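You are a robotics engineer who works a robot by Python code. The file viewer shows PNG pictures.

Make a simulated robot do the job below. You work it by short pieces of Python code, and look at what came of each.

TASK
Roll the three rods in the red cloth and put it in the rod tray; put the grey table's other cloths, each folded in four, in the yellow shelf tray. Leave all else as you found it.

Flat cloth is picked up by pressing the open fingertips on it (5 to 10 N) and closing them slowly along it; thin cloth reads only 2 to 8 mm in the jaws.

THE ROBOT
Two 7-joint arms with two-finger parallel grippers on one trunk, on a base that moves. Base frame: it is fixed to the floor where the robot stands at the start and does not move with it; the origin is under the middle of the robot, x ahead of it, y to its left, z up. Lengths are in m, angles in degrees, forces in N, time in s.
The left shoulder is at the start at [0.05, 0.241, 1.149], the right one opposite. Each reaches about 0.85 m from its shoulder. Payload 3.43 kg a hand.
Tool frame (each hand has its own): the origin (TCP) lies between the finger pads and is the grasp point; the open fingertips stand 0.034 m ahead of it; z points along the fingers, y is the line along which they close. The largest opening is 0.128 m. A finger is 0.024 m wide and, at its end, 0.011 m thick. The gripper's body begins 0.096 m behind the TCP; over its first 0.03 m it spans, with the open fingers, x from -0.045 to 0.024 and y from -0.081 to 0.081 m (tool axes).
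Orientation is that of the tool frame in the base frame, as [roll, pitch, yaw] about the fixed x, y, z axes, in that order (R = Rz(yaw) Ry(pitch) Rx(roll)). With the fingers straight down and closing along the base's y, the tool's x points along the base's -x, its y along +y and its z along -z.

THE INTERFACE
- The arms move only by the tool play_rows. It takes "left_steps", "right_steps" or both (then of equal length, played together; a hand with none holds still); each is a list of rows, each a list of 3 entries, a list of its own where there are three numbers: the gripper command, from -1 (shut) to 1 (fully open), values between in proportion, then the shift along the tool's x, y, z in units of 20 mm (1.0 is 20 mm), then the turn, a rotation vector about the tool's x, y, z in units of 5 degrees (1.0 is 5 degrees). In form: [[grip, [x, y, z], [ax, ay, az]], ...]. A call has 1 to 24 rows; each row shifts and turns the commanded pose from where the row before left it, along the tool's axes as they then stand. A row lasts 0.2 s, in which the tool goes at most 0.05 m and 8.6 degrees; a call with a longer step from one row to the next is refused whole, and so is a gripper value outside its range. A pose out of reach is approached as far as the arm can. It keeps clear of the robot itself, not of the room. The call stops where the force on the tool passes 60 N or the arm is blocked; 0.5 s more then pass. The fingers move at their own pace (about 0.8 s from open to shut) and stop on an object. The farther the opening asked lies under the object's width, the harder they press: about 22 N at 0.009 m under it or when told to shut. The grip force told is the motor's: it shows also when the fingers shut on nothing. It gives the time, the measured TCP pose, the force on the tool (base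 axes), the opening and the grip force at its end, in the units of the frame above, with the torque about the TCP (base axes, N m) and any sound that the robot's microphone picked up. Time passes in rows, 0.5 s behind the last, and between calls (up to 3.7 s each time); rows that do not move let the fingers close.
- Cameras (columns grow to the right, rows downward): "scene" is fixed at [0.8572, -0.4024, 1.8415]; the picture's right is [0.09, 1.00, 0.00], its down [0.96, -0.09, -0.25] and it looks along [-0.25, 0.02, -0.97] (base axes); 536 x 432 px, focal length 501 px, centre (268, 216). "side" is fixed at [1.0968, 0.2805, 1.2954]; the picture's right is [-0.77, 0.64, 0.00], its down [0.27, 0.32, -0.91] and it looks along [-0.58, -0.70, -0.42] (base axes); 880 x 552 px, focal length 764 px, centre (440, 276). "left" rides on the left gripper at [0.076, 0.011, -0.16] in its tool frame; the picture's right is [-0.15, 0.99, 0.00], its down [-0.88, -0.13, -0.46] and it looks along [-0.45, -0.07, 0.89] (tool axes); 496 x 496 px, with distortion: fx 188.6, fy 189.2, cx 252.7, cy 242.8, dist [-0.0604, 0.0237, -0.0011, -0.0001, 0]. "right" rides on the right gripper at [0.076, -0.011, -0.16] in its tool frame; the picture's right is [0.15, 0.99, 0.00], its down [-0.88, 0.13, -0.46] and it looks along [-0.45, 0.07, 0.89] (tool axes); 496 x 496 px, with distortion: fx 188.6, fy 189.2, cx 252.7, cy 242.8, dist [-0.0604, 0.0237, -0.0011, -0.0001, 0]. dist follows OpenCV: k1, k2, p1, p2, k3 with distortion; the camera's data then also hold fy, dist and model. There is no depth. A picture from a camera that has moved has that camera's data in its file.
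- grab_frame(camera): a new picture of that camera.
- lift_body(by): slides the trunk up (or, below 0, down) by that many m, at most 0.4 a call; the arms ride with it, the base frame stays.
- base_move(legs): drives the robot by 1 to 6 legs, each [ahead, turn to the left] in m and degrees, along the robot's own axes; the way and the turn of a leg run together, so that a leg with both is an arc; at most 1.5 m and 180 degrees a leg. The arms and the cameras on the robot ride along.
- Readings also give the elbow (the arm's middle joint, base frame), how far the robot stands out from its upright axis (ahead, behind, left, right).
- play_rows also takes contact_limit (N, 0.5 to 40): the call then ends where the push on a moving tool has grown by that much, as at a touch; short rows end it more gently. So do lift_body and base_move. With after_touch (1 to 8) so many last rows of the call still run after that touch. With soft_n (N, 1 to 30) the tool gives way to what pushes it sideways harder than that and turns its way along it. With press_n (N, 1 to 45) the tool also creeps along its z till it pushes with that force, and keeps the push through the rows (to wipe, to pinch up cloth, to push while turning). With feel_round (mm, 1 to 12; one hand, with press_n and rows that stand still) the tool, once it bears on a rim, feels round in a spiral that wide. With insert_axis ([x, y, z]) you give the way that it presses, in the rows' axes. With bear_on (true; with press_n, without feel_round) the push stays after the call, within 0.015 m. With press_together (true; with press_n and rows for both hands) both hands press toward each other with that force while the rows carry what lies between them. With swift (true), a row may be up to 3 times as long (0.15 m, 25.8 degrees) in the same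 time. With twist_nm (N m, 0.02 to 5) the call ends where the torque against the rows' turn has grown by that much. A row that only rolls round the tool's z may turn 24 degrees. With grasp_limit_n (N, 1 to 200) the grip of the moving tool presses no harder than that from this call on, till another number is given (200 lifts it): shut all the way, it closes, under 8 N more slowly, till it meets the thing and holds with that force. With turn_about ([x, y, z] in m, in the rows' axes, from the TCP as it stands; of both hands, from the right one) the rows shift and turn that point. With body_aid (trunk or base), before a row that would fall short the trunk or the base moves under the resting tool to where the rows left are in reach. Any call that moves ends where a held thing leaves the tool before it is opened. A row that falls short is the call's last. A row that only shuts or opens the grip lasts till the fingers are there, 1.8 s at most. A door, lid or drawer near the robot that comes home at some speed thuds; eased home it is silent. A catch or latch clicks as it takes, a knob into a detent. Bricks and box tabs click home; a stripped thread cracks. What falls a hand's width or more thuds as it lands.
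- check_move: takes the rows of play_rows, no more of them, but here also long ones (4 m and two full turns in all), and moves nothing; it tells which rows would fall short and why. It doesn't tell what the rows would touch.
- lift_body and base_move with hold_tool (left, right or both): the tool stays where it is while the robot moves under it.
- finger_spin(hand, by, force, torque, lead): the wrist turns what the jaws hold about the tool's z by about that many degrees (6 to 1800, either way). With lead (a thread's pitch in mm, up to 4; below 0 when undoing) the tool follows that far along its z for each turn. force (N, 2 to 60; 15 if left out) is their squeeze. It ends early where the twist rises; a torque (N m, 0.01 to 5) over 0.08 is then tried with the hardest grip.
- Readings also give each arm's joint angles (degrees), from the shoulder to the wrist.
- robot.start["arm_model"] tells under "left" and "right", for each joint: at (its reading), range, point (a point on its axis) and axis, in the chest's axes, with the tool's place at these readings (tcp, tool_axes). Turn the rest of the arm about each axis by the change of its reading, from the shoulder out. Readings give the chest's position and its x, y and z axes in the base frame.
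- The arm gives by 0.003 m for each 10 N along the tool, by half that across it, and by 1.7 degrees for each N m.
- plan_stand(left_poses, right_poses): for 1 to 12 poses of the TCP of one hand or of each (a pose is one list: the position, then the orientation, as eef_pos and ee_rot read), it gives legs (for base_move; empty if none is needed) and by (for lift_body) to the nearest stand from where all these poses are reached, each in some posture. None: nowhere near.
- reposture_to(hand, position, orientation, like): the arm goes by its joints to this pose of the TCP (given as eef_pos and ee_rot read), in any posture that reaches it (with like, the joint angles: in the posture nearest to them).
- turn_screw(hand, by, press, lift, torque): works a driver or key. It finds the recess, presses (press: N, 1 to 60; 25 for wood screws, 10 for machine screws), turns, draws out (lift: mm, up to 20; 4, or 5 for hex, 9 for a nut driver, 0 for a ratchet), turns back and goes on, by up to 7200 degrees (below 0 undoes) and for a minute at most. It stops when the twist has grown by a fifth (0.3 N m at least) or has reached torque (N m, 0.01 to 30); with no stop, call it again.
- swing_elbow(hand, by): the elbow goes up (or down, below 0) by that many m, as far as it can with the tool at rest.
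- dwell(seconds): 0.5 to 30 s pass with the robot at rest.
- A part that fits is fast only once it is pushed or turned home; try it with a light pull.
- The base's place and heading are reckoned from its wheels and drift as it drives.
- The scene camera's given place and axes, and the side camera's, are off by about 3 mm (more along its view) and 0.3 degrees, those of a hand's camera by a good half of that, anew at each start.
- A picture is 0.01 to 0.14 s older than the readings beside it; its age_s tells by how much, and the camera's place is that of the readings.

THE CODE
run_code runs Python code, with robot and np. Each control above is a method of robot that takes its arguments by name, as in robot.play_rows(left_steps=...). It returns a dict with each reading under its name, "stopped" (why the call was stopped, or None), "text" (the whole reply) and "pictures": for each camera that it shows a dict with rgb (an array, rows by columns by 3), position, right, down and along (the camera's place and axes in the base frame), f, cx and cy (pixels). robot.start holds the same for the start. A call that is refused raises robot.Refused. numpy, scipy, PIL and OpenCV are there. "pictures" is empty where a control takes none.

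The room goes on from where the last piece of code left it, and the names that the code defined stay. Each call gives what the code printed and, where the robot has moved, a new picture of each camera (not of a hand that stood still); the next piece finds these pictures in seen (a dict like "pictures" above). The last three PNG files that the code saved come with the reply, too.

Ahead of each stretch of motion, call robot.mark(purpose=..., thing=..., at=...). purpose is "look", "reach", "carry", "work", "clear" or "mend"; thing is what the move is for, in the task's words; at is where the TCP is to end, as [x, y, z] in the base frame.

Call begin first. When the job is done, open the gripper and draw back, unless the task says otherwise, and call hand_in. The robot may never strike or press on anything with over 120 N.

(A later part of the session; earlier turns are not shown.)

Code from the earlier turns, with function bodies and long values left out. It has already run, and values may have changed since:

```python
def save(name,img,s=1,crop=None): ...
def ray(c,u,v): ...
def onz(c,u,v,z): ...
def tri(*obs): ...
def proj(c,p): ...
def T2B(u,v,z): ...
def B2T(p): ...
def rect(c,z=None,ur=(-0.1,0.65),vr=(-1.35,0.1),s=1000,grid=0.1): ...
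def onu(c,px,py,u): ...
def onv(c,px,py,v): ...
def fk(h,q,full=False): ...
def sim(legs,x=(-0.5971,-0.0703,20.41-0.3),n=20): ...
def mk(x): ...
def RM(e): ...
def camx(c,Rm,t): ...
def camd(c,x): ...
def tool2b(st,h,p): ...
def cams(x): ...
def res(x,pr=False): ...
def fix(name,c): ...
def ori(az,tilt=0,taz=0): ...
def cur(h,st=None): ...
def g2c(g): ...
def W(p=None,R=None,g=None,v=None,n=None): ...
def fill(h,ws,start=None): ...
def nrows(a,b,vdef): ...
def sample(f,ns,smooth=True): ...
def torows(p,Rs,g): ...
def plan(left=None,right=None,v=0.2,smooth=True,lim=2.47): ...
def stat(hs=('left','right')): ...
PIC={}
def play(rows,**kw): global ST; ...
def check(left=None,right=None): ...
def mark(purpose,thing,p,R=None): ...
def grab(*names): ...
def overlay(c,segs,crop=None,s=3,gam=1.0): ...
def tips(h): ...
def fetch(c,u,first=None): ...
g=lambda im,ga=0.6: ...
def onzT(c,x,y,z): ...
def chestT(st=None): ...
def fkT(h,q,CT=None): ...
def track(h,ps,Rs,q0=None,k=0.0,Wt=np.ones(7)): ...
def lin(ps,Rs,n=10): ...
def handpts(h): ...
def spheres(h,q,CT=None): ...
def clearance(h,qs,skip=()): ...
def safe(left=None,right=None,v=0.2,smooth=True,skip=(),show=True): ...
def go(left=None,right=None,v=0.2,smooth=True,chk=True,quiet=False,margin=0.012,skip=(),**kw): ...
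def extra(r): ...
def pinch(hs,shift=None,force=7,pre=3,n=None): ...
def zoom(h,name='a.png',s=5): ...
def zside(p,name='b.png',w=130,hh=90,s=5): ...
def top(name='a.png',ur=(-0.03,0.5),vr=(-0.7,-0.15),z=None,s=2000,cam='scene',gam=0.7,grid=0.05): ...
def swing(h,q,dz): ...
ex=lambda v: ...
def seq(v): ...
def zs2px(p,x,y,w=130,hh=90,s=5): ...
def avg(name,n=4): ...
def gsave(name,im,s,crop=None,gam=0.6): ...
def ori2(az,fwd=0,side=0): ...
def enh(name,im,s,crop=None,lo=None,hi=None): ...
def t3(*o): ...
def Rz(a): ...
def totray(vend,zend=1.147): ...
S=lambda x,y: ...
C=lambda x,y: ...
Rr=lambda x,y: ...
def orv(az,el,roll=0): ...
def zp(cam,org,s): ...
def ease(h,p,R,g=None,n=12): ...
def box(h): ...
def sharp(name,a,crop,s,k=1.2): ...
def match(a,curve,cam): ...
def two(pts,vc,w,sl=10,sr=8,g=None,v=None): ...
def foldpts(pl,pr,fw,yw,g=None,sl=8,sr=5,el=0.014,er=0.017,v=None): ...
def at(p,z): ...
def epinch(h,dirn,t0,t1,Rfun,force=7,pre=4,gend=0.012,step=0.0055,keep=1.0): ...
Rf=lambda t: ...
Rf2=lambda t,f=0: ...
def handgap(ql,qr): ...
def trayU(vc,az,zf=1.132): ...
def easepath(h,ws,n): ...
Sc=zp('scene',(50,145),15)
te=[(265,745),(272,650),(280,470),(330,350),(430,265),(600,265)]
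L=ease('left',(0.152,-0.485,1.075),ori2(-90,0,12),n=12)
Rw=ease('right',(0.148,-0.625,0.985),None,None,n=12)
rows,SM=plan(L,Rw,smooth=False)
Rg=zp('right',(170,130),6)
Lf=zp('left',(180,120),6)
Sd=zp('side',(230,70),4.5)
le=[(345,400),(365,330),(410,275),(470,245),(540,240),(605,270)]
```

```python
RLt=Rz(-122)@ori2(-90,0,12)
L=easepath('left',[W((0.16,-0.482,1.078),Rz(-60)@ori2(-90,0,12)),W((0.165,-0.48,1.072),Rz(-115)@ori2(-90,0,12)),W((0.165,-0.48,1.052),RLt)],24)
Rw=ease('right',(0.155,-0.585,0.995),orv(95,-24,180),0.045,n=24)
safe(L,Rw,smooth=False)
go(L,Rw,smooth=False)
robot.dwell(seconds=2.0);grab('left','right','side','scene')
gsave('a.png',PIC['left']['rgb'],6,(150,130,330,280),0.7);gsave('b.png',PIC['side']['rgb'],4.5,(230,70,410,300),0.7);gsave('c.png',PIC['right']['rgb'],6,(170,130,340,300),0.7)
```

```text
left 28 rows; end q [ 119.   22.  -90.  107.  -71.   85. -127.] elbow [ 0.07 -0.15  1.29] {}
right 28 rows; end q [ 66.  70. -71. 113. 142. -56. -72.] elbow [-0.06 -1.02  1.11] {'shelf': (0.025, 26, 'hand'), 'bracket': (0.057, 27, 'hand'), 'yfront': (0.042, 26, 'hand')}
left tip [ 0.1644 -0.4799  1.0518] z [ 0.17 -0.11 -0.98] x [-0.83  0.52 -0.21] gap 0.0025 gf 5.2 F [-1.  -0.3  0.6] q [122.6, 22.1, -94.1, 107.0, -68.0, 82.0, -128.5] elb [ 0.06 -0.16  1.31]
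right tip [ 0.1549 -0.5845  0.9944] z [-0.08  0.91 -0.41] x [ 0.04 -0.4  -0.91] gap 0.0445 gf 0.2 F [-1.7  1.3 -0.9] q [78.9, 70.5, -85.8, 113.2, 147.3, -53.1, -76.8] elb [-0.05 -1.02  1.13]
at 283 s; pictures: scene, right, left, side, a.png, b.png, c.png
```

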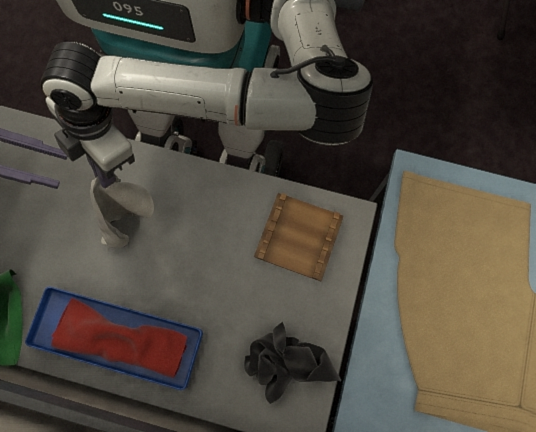

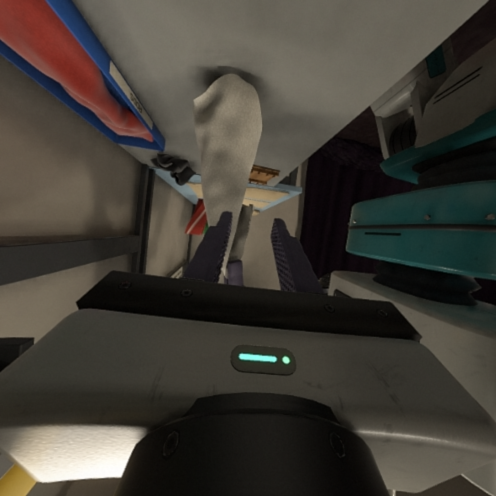

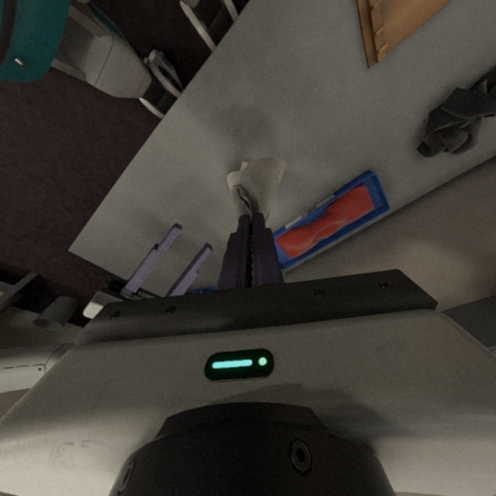

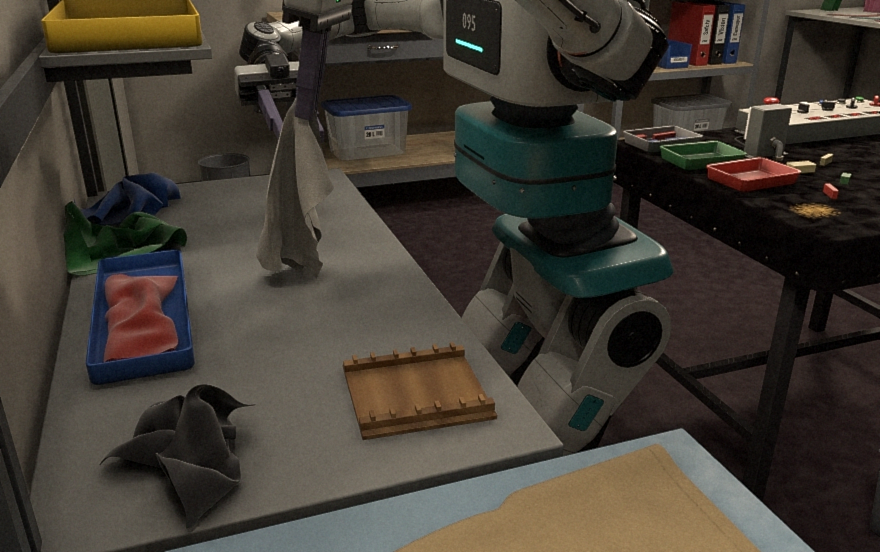

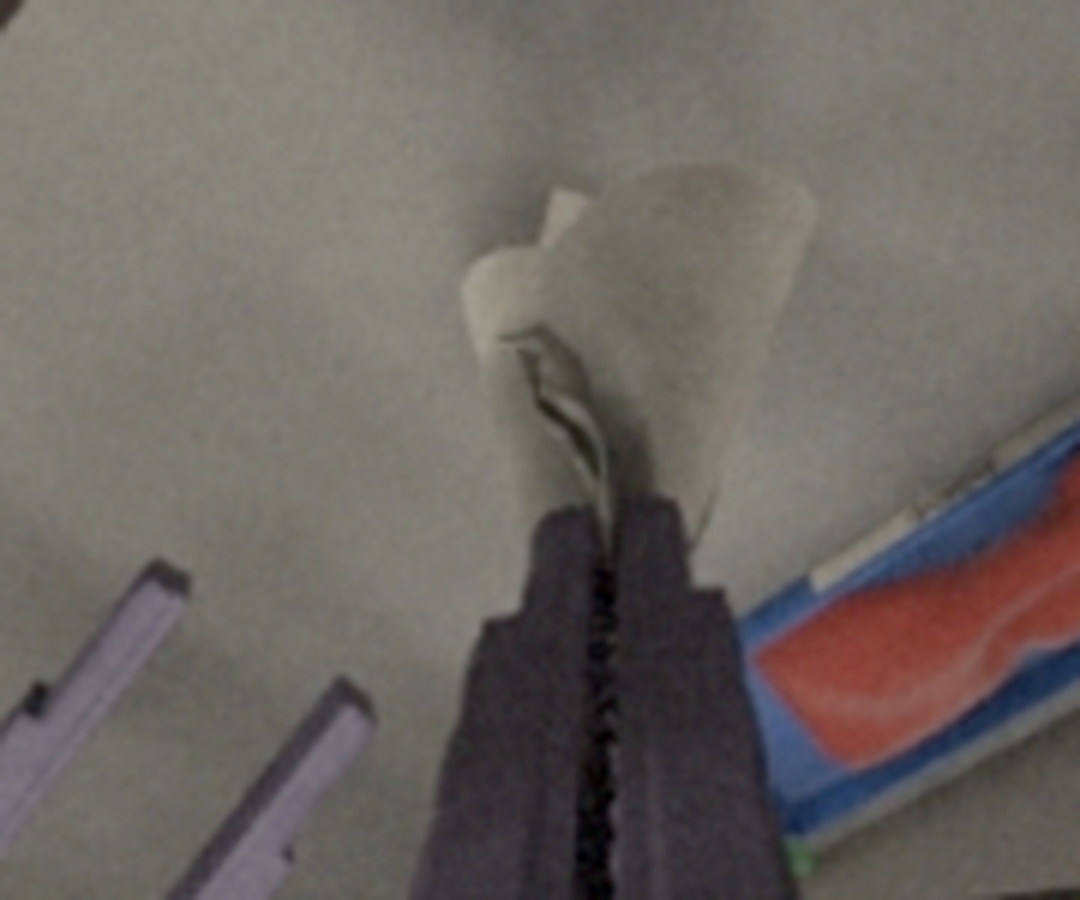

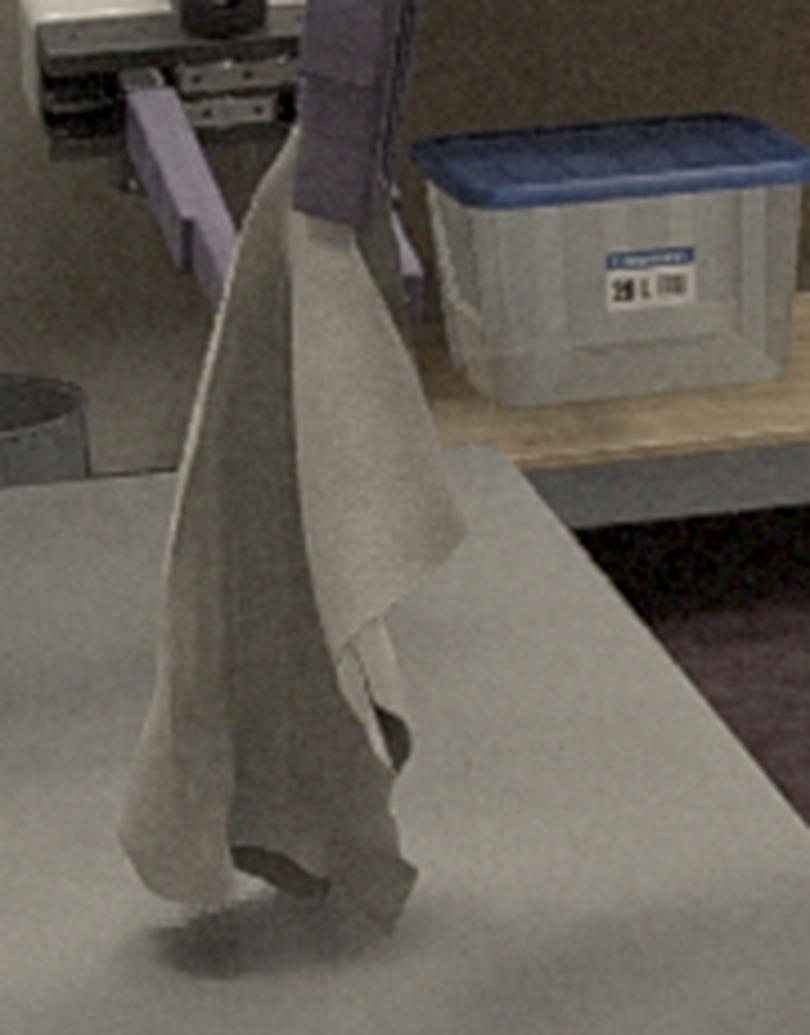

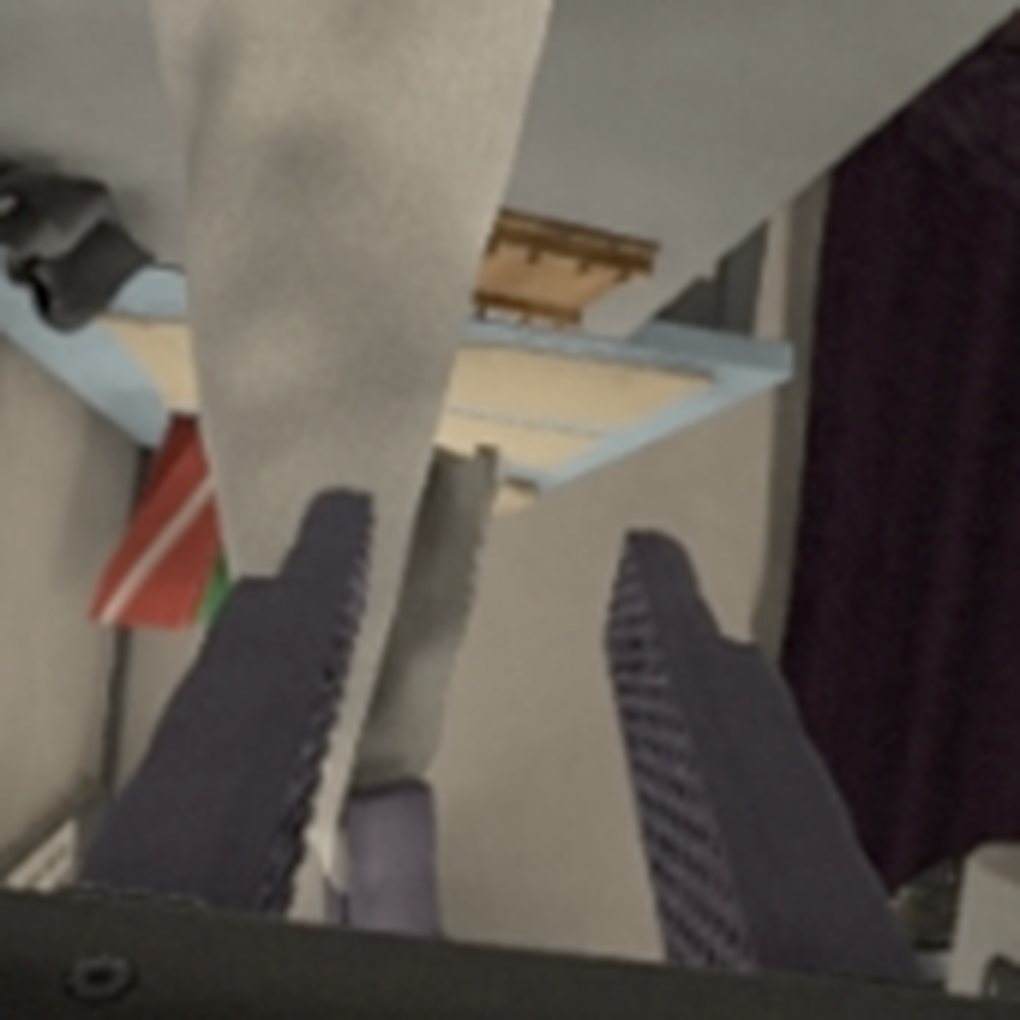

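```python
grab('left','right','side','scene');avg('left',6);avg('scene',6);avg('side',5);avg('right',6)
sharp('a.png',PIC['right']['rgb'],(222,192,272,272),13,0.6);sharp('b.png',PIC['left']['rgb'],(220,150,295,225),13,0.8);sharp('c.png',PIC['scene']['rgb'],(80,160,160,255),11,0.8)
```

```text
at 283 s; pictures: a.png, b.png, c.png
```

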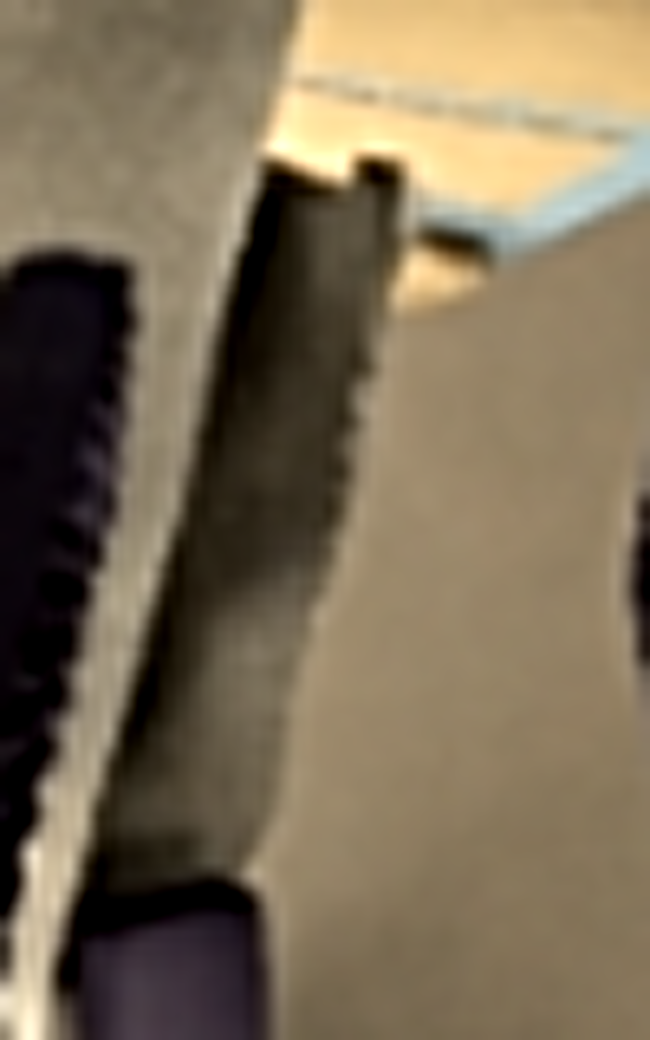

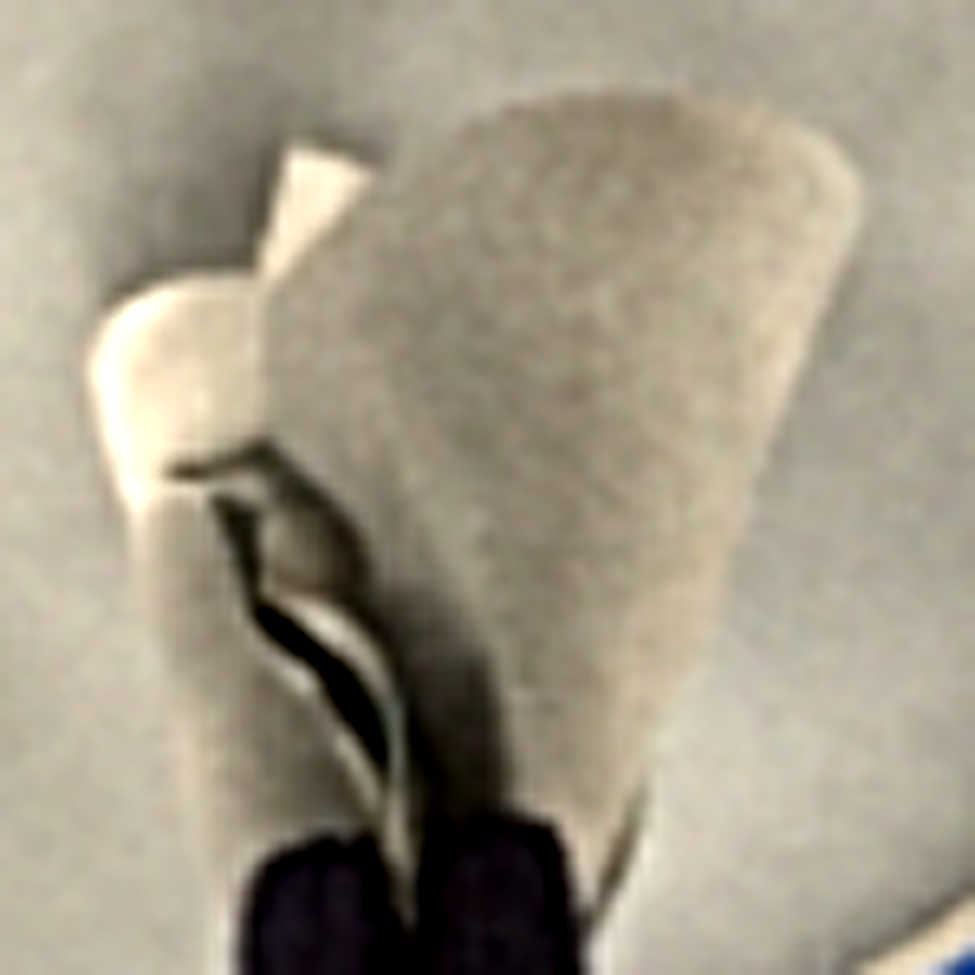

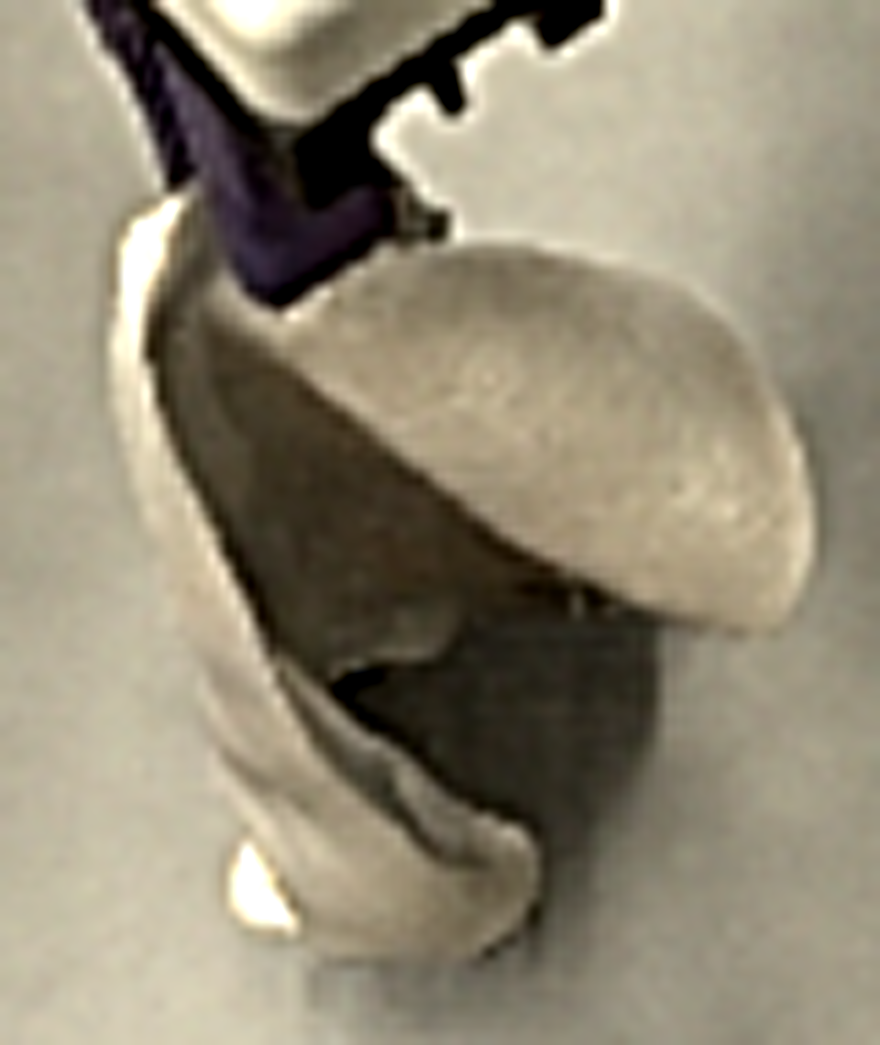

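```python
Rg=zp('right',(222,192),13);Lf=zp('left',(220,150),13);Sc=zp('scene',(80,160),11);p,Rm=cur('right')
def show(nm,*o):
    T,e=t3(*o);print(nm,T,e,'tool',(Rm.T@(T-p)).round(4));return T
show('outer',Rg(398,165),Lf(165,472));show('outer',Rg(398,165),Lf(260,445));show('outer',Rg(398,165),Sc(440,228));show('inner',Rg(355,170),Lf(215,500));show('inner',Rg(355,170),Lf(165,472))
te=[(165,472),(215,500),(255,600),(310,680),(370,800)]
for a in [(385,300),(350,480),(310,650),(280,800)]:
    T,e,q=match(Rg(*a),te,Lf);print('top edge',a,q,T,e,(Rm.T@(T-p)).round(4))
le=[(260,445),(265,350),(285,280),(370,180),(480,110),(620,90),(760,110),(850,170)]
for a in [(440,235),(520,245),(650,275),(760,380),(815,520)]:
    T,e,q=match(Sc(*a),le,Lf);print('long edge',a,q,T,e,(Rm.T@(T-p)).round(4))
lb=[(215,900),(170,700),(125,520),(90,370)]
for a in [(300,20),(255,170),(200,420),(140,680)]:
    T,e,q=match(Rg(*a),lb,Lf);print('lobe',a,q,T,e,(Rm.T@(T-p)).round(4))
```

```text
outer [ 0.1448 -0.4976  0.9582] 0.0007 tool [-0.0023  0.0026  0.0946]
outer [ 0.1466 -0.488   0.9575] 0.0024 tool [-0.0055 -0.      0.1035]
outer [ 0.1415 -0.4917  0.9583] 0.0033 tool [-0.0049  0.0054  0.1002]
inner [ 0.1501 -0.4954  0.9593] 0.0002 tool [-0.0041 -0.0029  0.0958]
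inner [ 0.1473 -0.4972  0.9589] 0.0032 tool [-0.003   0.0001  0.0945]
top edge (385, 300) [201. 492.] [ 0.1441 -0.4912  0.9739] 0.0001 [-0.0192  0.0027  0.0941]
top edge (350, 480) [237. 555.] [ 0.1448 -0.4858  0.9961] 0.0001 [-0.0417  0.0015  0.09  ]
top edge (310, 650) [280. 636.] [ 0.1464 -0.4809  1.0181] 0.0001 [-0.0637 -0.0005  0.0855]
top edge (280, 800) [326. 713.] [ 0.1471 -0.4757  1.0381] 0.0001 [-0.0841 -0.0016  0.082 ]
long edge (440, 235) [260. 445.] [ 0.1438 -0.4832  0.9775] 0.0012 [-0.0258  0.0024  0.1   ]
long edge (520, 245) [272. 325.] [ 0.1386 -0.4763  0.9632] 0.0001 [-0.0157  0.0069  0.1125]
long edge (650, 275) [400. 161.] [ 0.1362 -0.4562  0.9563] 0.0001 [-0.0175  0.0076  0.1338]
long edge (760, 380) [633.  92.] [ 0.1478 -0.4338  0.9516] 0.0001 [-0.0219 -0.006   0.1551]
long edge (815, 520) [760. 110.] [ 0.1645 -0.4249  0.9289] 0.0012 [-0.0042 -0.0233  0.1712]
lobe (300, 20) [154. 635.] [ 0.161  -0.5167  0.9471] 0.0 [ 0.0161 -0.0119  0.0804]
lobe (255, 170) [170. 700.] [ 0.1633 -0.5146  0.9638] 0.0003 [ 0.0001 -0.0144  0.0754]
lobe (200, 420) [199. 827.] [ 0.166  -0.5113  0.9923] 0.0002 [-0.0272 -0.0174  0.0667]
lobe (140, 680) [215. 900.] [ 0.1652 -0.5034  1.0215] 0.0035 [-0.0572 -0.0173  0.0621]
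at 283 s; pictures: none, as the robot has not moved
```

```python
p,Rm=cur('right');Pc=p+Rm@[-0.017,0.007,0.095]
zn=Rm@np.array([0,-0.3,0.954]);zn/=np.linalg.norm(zn);xn=Rm[:,0];Rn=np.c_[xn,np.cross(zn,xn),zn];tgt=Pc+0.025*zn
mark('mend','white cloth',tgt,Rn)
go(None,[W(Pc-0.06*zn,Rn,0.034,v=0.1),W(Pc-0.03*zn,None,0.03,v=0.07)])
grab('left','right');avg('left',4);avg('right',4)
gsave('a.png',PIC['right']['rgb'],8,(200,170,320,290),0.7);gsave('c.png',PIC['left']['rgb'],9,(180,150,300,250),0.7)
p,Rm=cur('right');print(Rm.T@(np.array([0.1448,-0.4976,0.9582])-p),proj(PIC['right'],T2B(0.1448,-0.4976,0.9582)))
```

```text
right tip [ 0.133  -0.5185  0.9838] z [ 0.23  0.89 -0.39] x [ 0.03 -0.41 -0.91] gap 0.0297 gf 0.1 F [-1.4  1.1 -1.1] q [86.1, 71.9, -100.6, 137.6, 107.3, -16.3, -38.6] elb [-0.06 -1.03  1.14]
[ 0.0153 -0.0044  0.0312] [[249.7663 203.8409]]
at 285 s; pictures: scene, right, side, a.png, c.png
```

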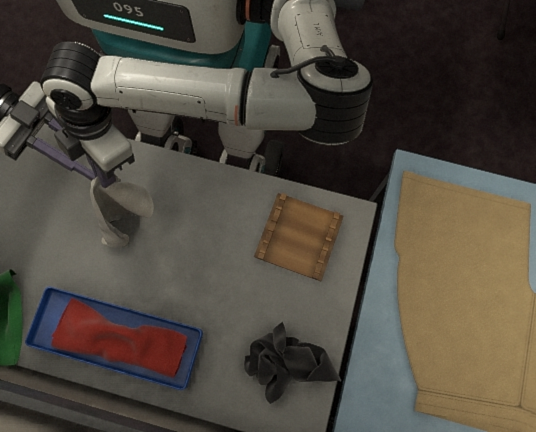

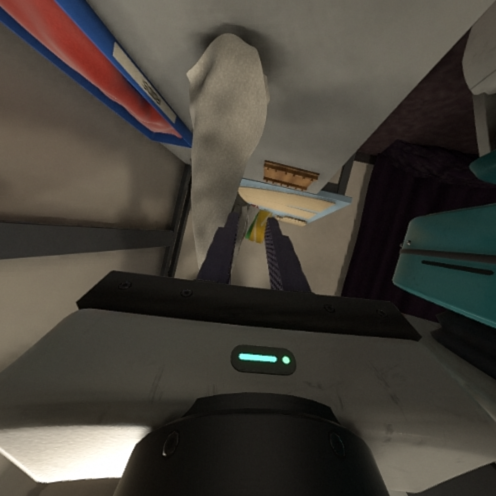

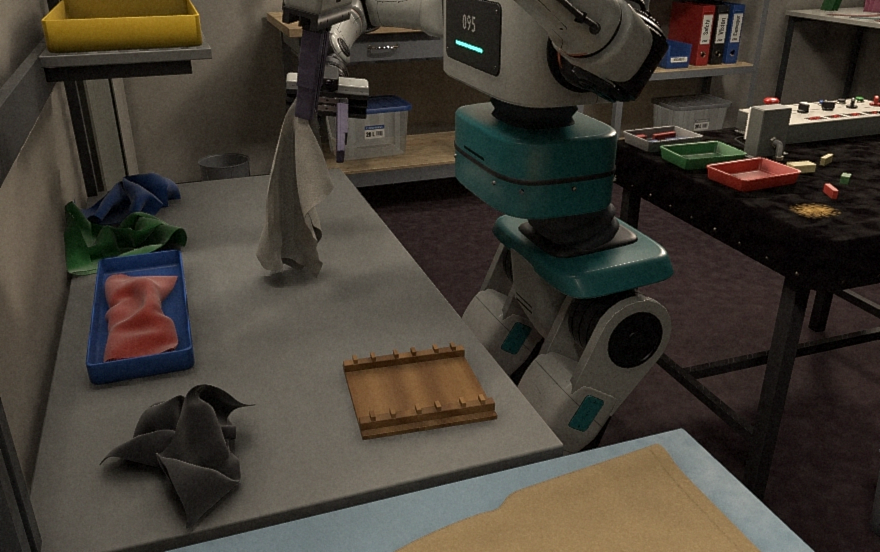

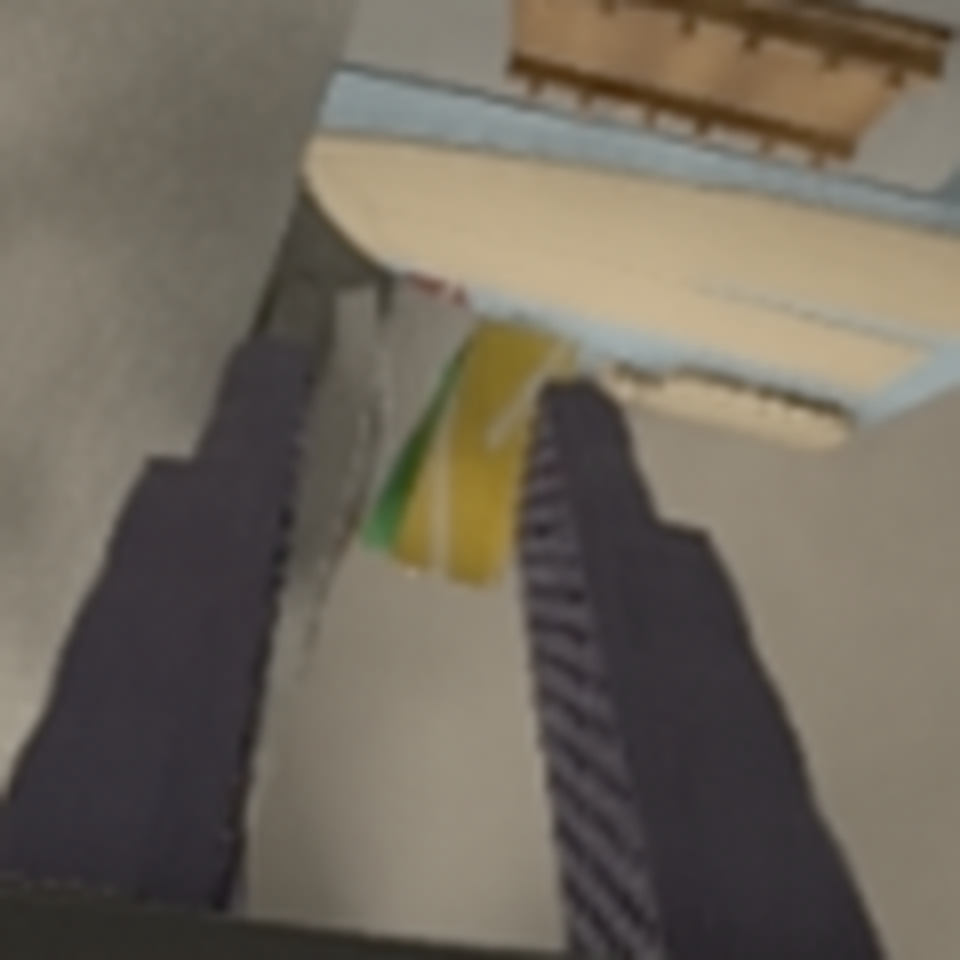

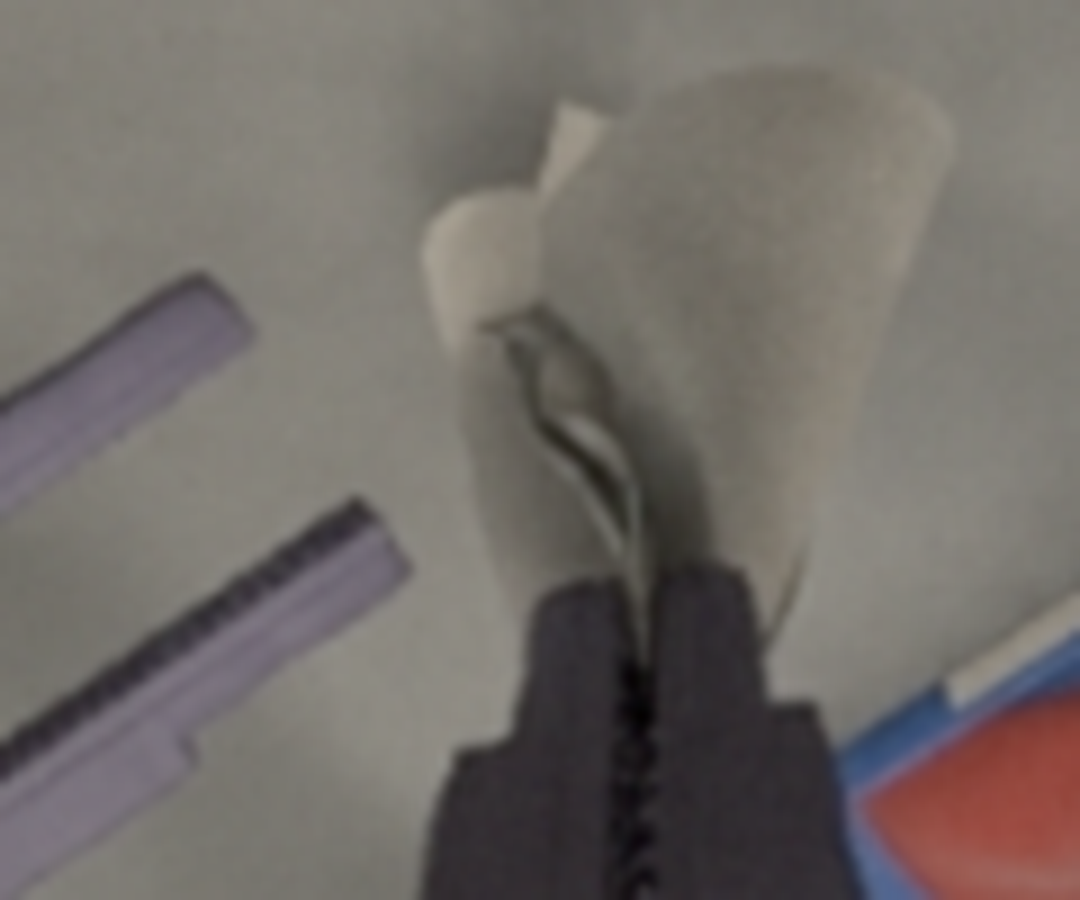

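```python
p,Rm=cur('right')
go(None,[W(p+Rm@[0.001,0.002,0.014],None,None,v=0.05),W(p+Rm@[0.002,-0.0015,0.03],v=0.05),W(p+Rm@[0.002,-0.0015,0.055],v=0.05)])
grab('left','right');avg('left',3);avg('right',3)
gsave('a.png',PIC['right']['rgb'],8,(200,170,320,290),0.7);gsave('c.png',PIC['left']['rgb'],9,(180,150,300,250),0.7)
```

```text
right tip [ 0.1477 -0.4707  0.9608] z [ 0.23  0.89 -0.39] x [ 0.03 -0.41 -0.91] gap 0.0297 gf 0.0 F [-1.1  0.   0.9] q [83.4, 59.4, -102.1, 133.2, 72.9, -12.4, -5.1] elb [-0.   -0.99  1.12]
at 287 s; pictures: scene, right, side, a.png, c.png
```

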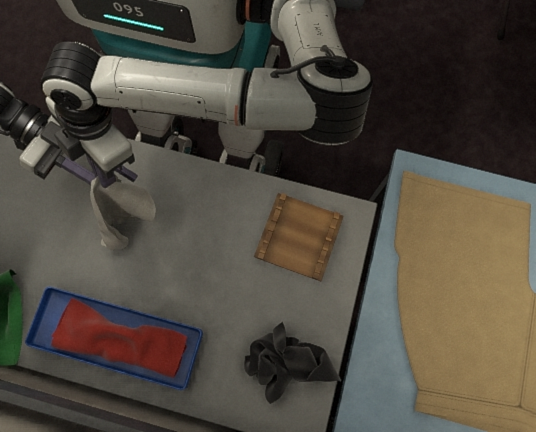

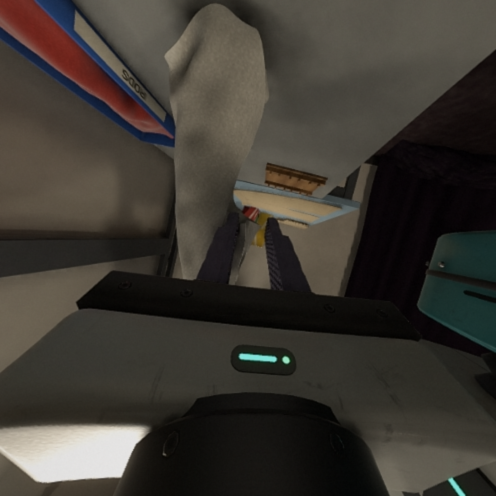

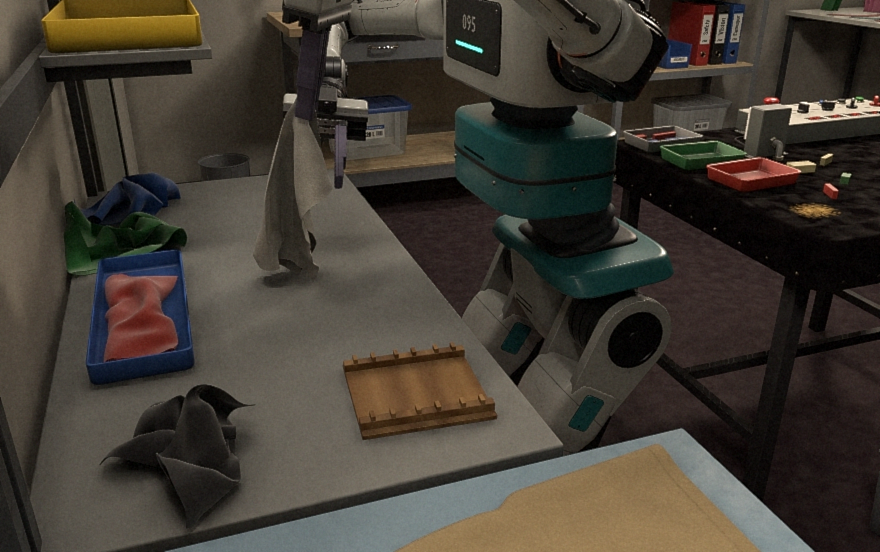

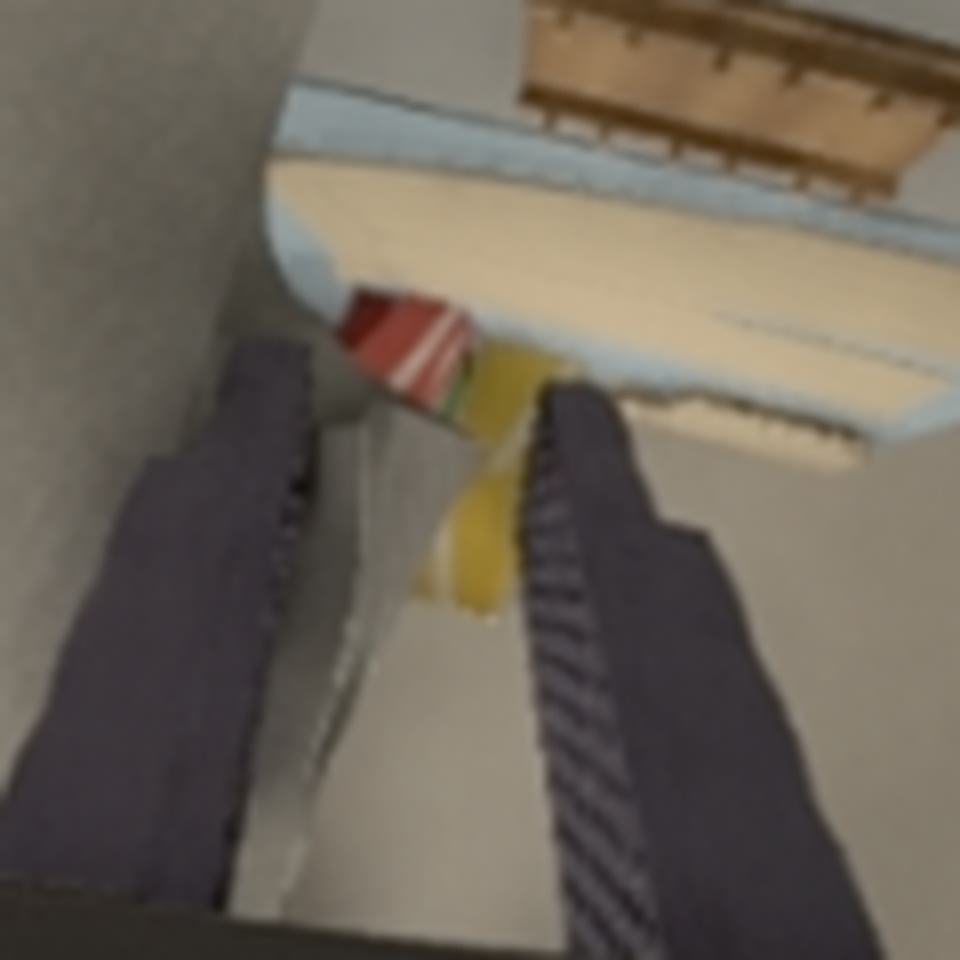

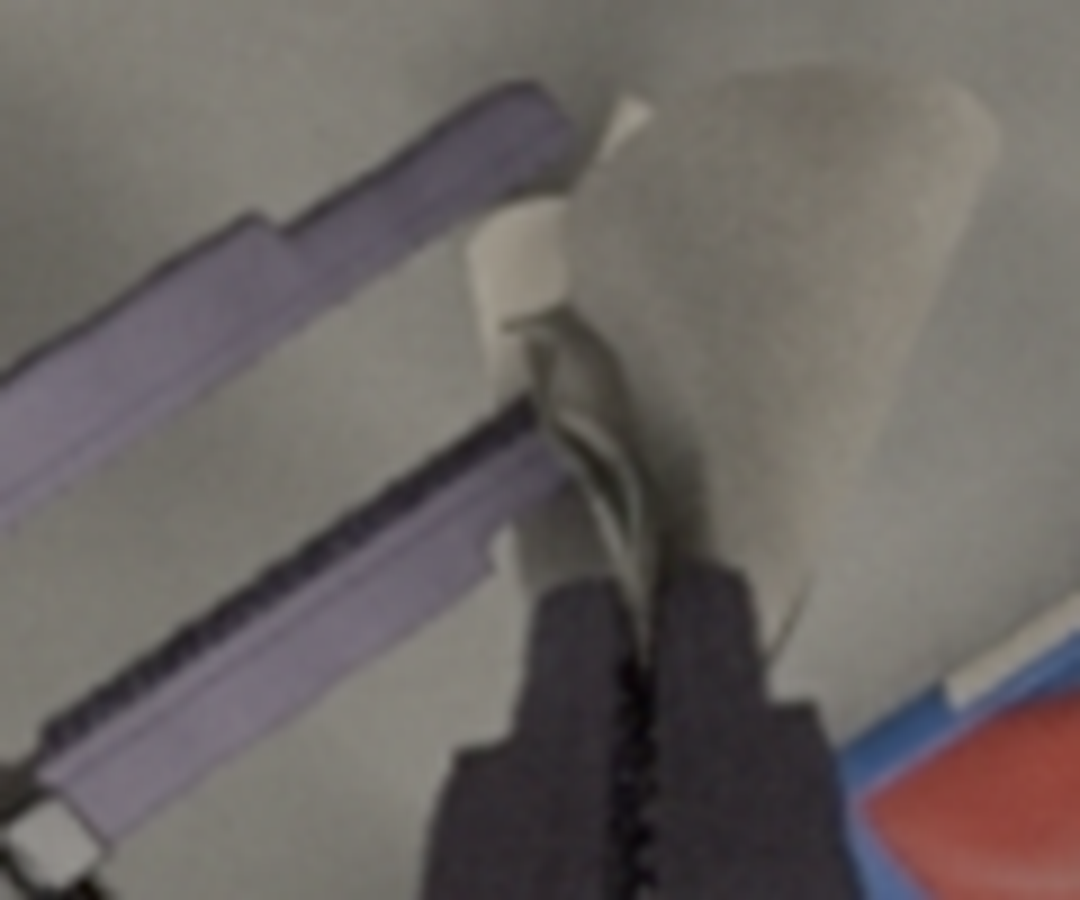

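```python
p,Rm=cur('right')
go(None,[W(p+Rm@[0,-0.001,0.005],None,0.016,n=2),W(None,None,0.0,n=1)],smooth=False)
grab('left','right');avg('left',3);avg('right',3)
gsave('a.png',PIC['right']['rgb'],8,(200,170,320,290),0.7);gsave('c.png',PIC['left']['rgb'],9,(180,150,300,250),0.7)
```

```text
right tip [ 0.1495 -0.4658  0.959 ] z [ 0.23  0.89 -0.39] x [ 0.03 -0.41 -0.91] gap 0.0022 gf 22.2 F [-2.3  0.7  0.3] q [82.0, 58.3, -100.7, 132.7, 70.5, -13.0, -3.0] elb [ 0.   -0.99  1.12]
at 289 s; pictures: scene, right, side, a.png, c.png
```

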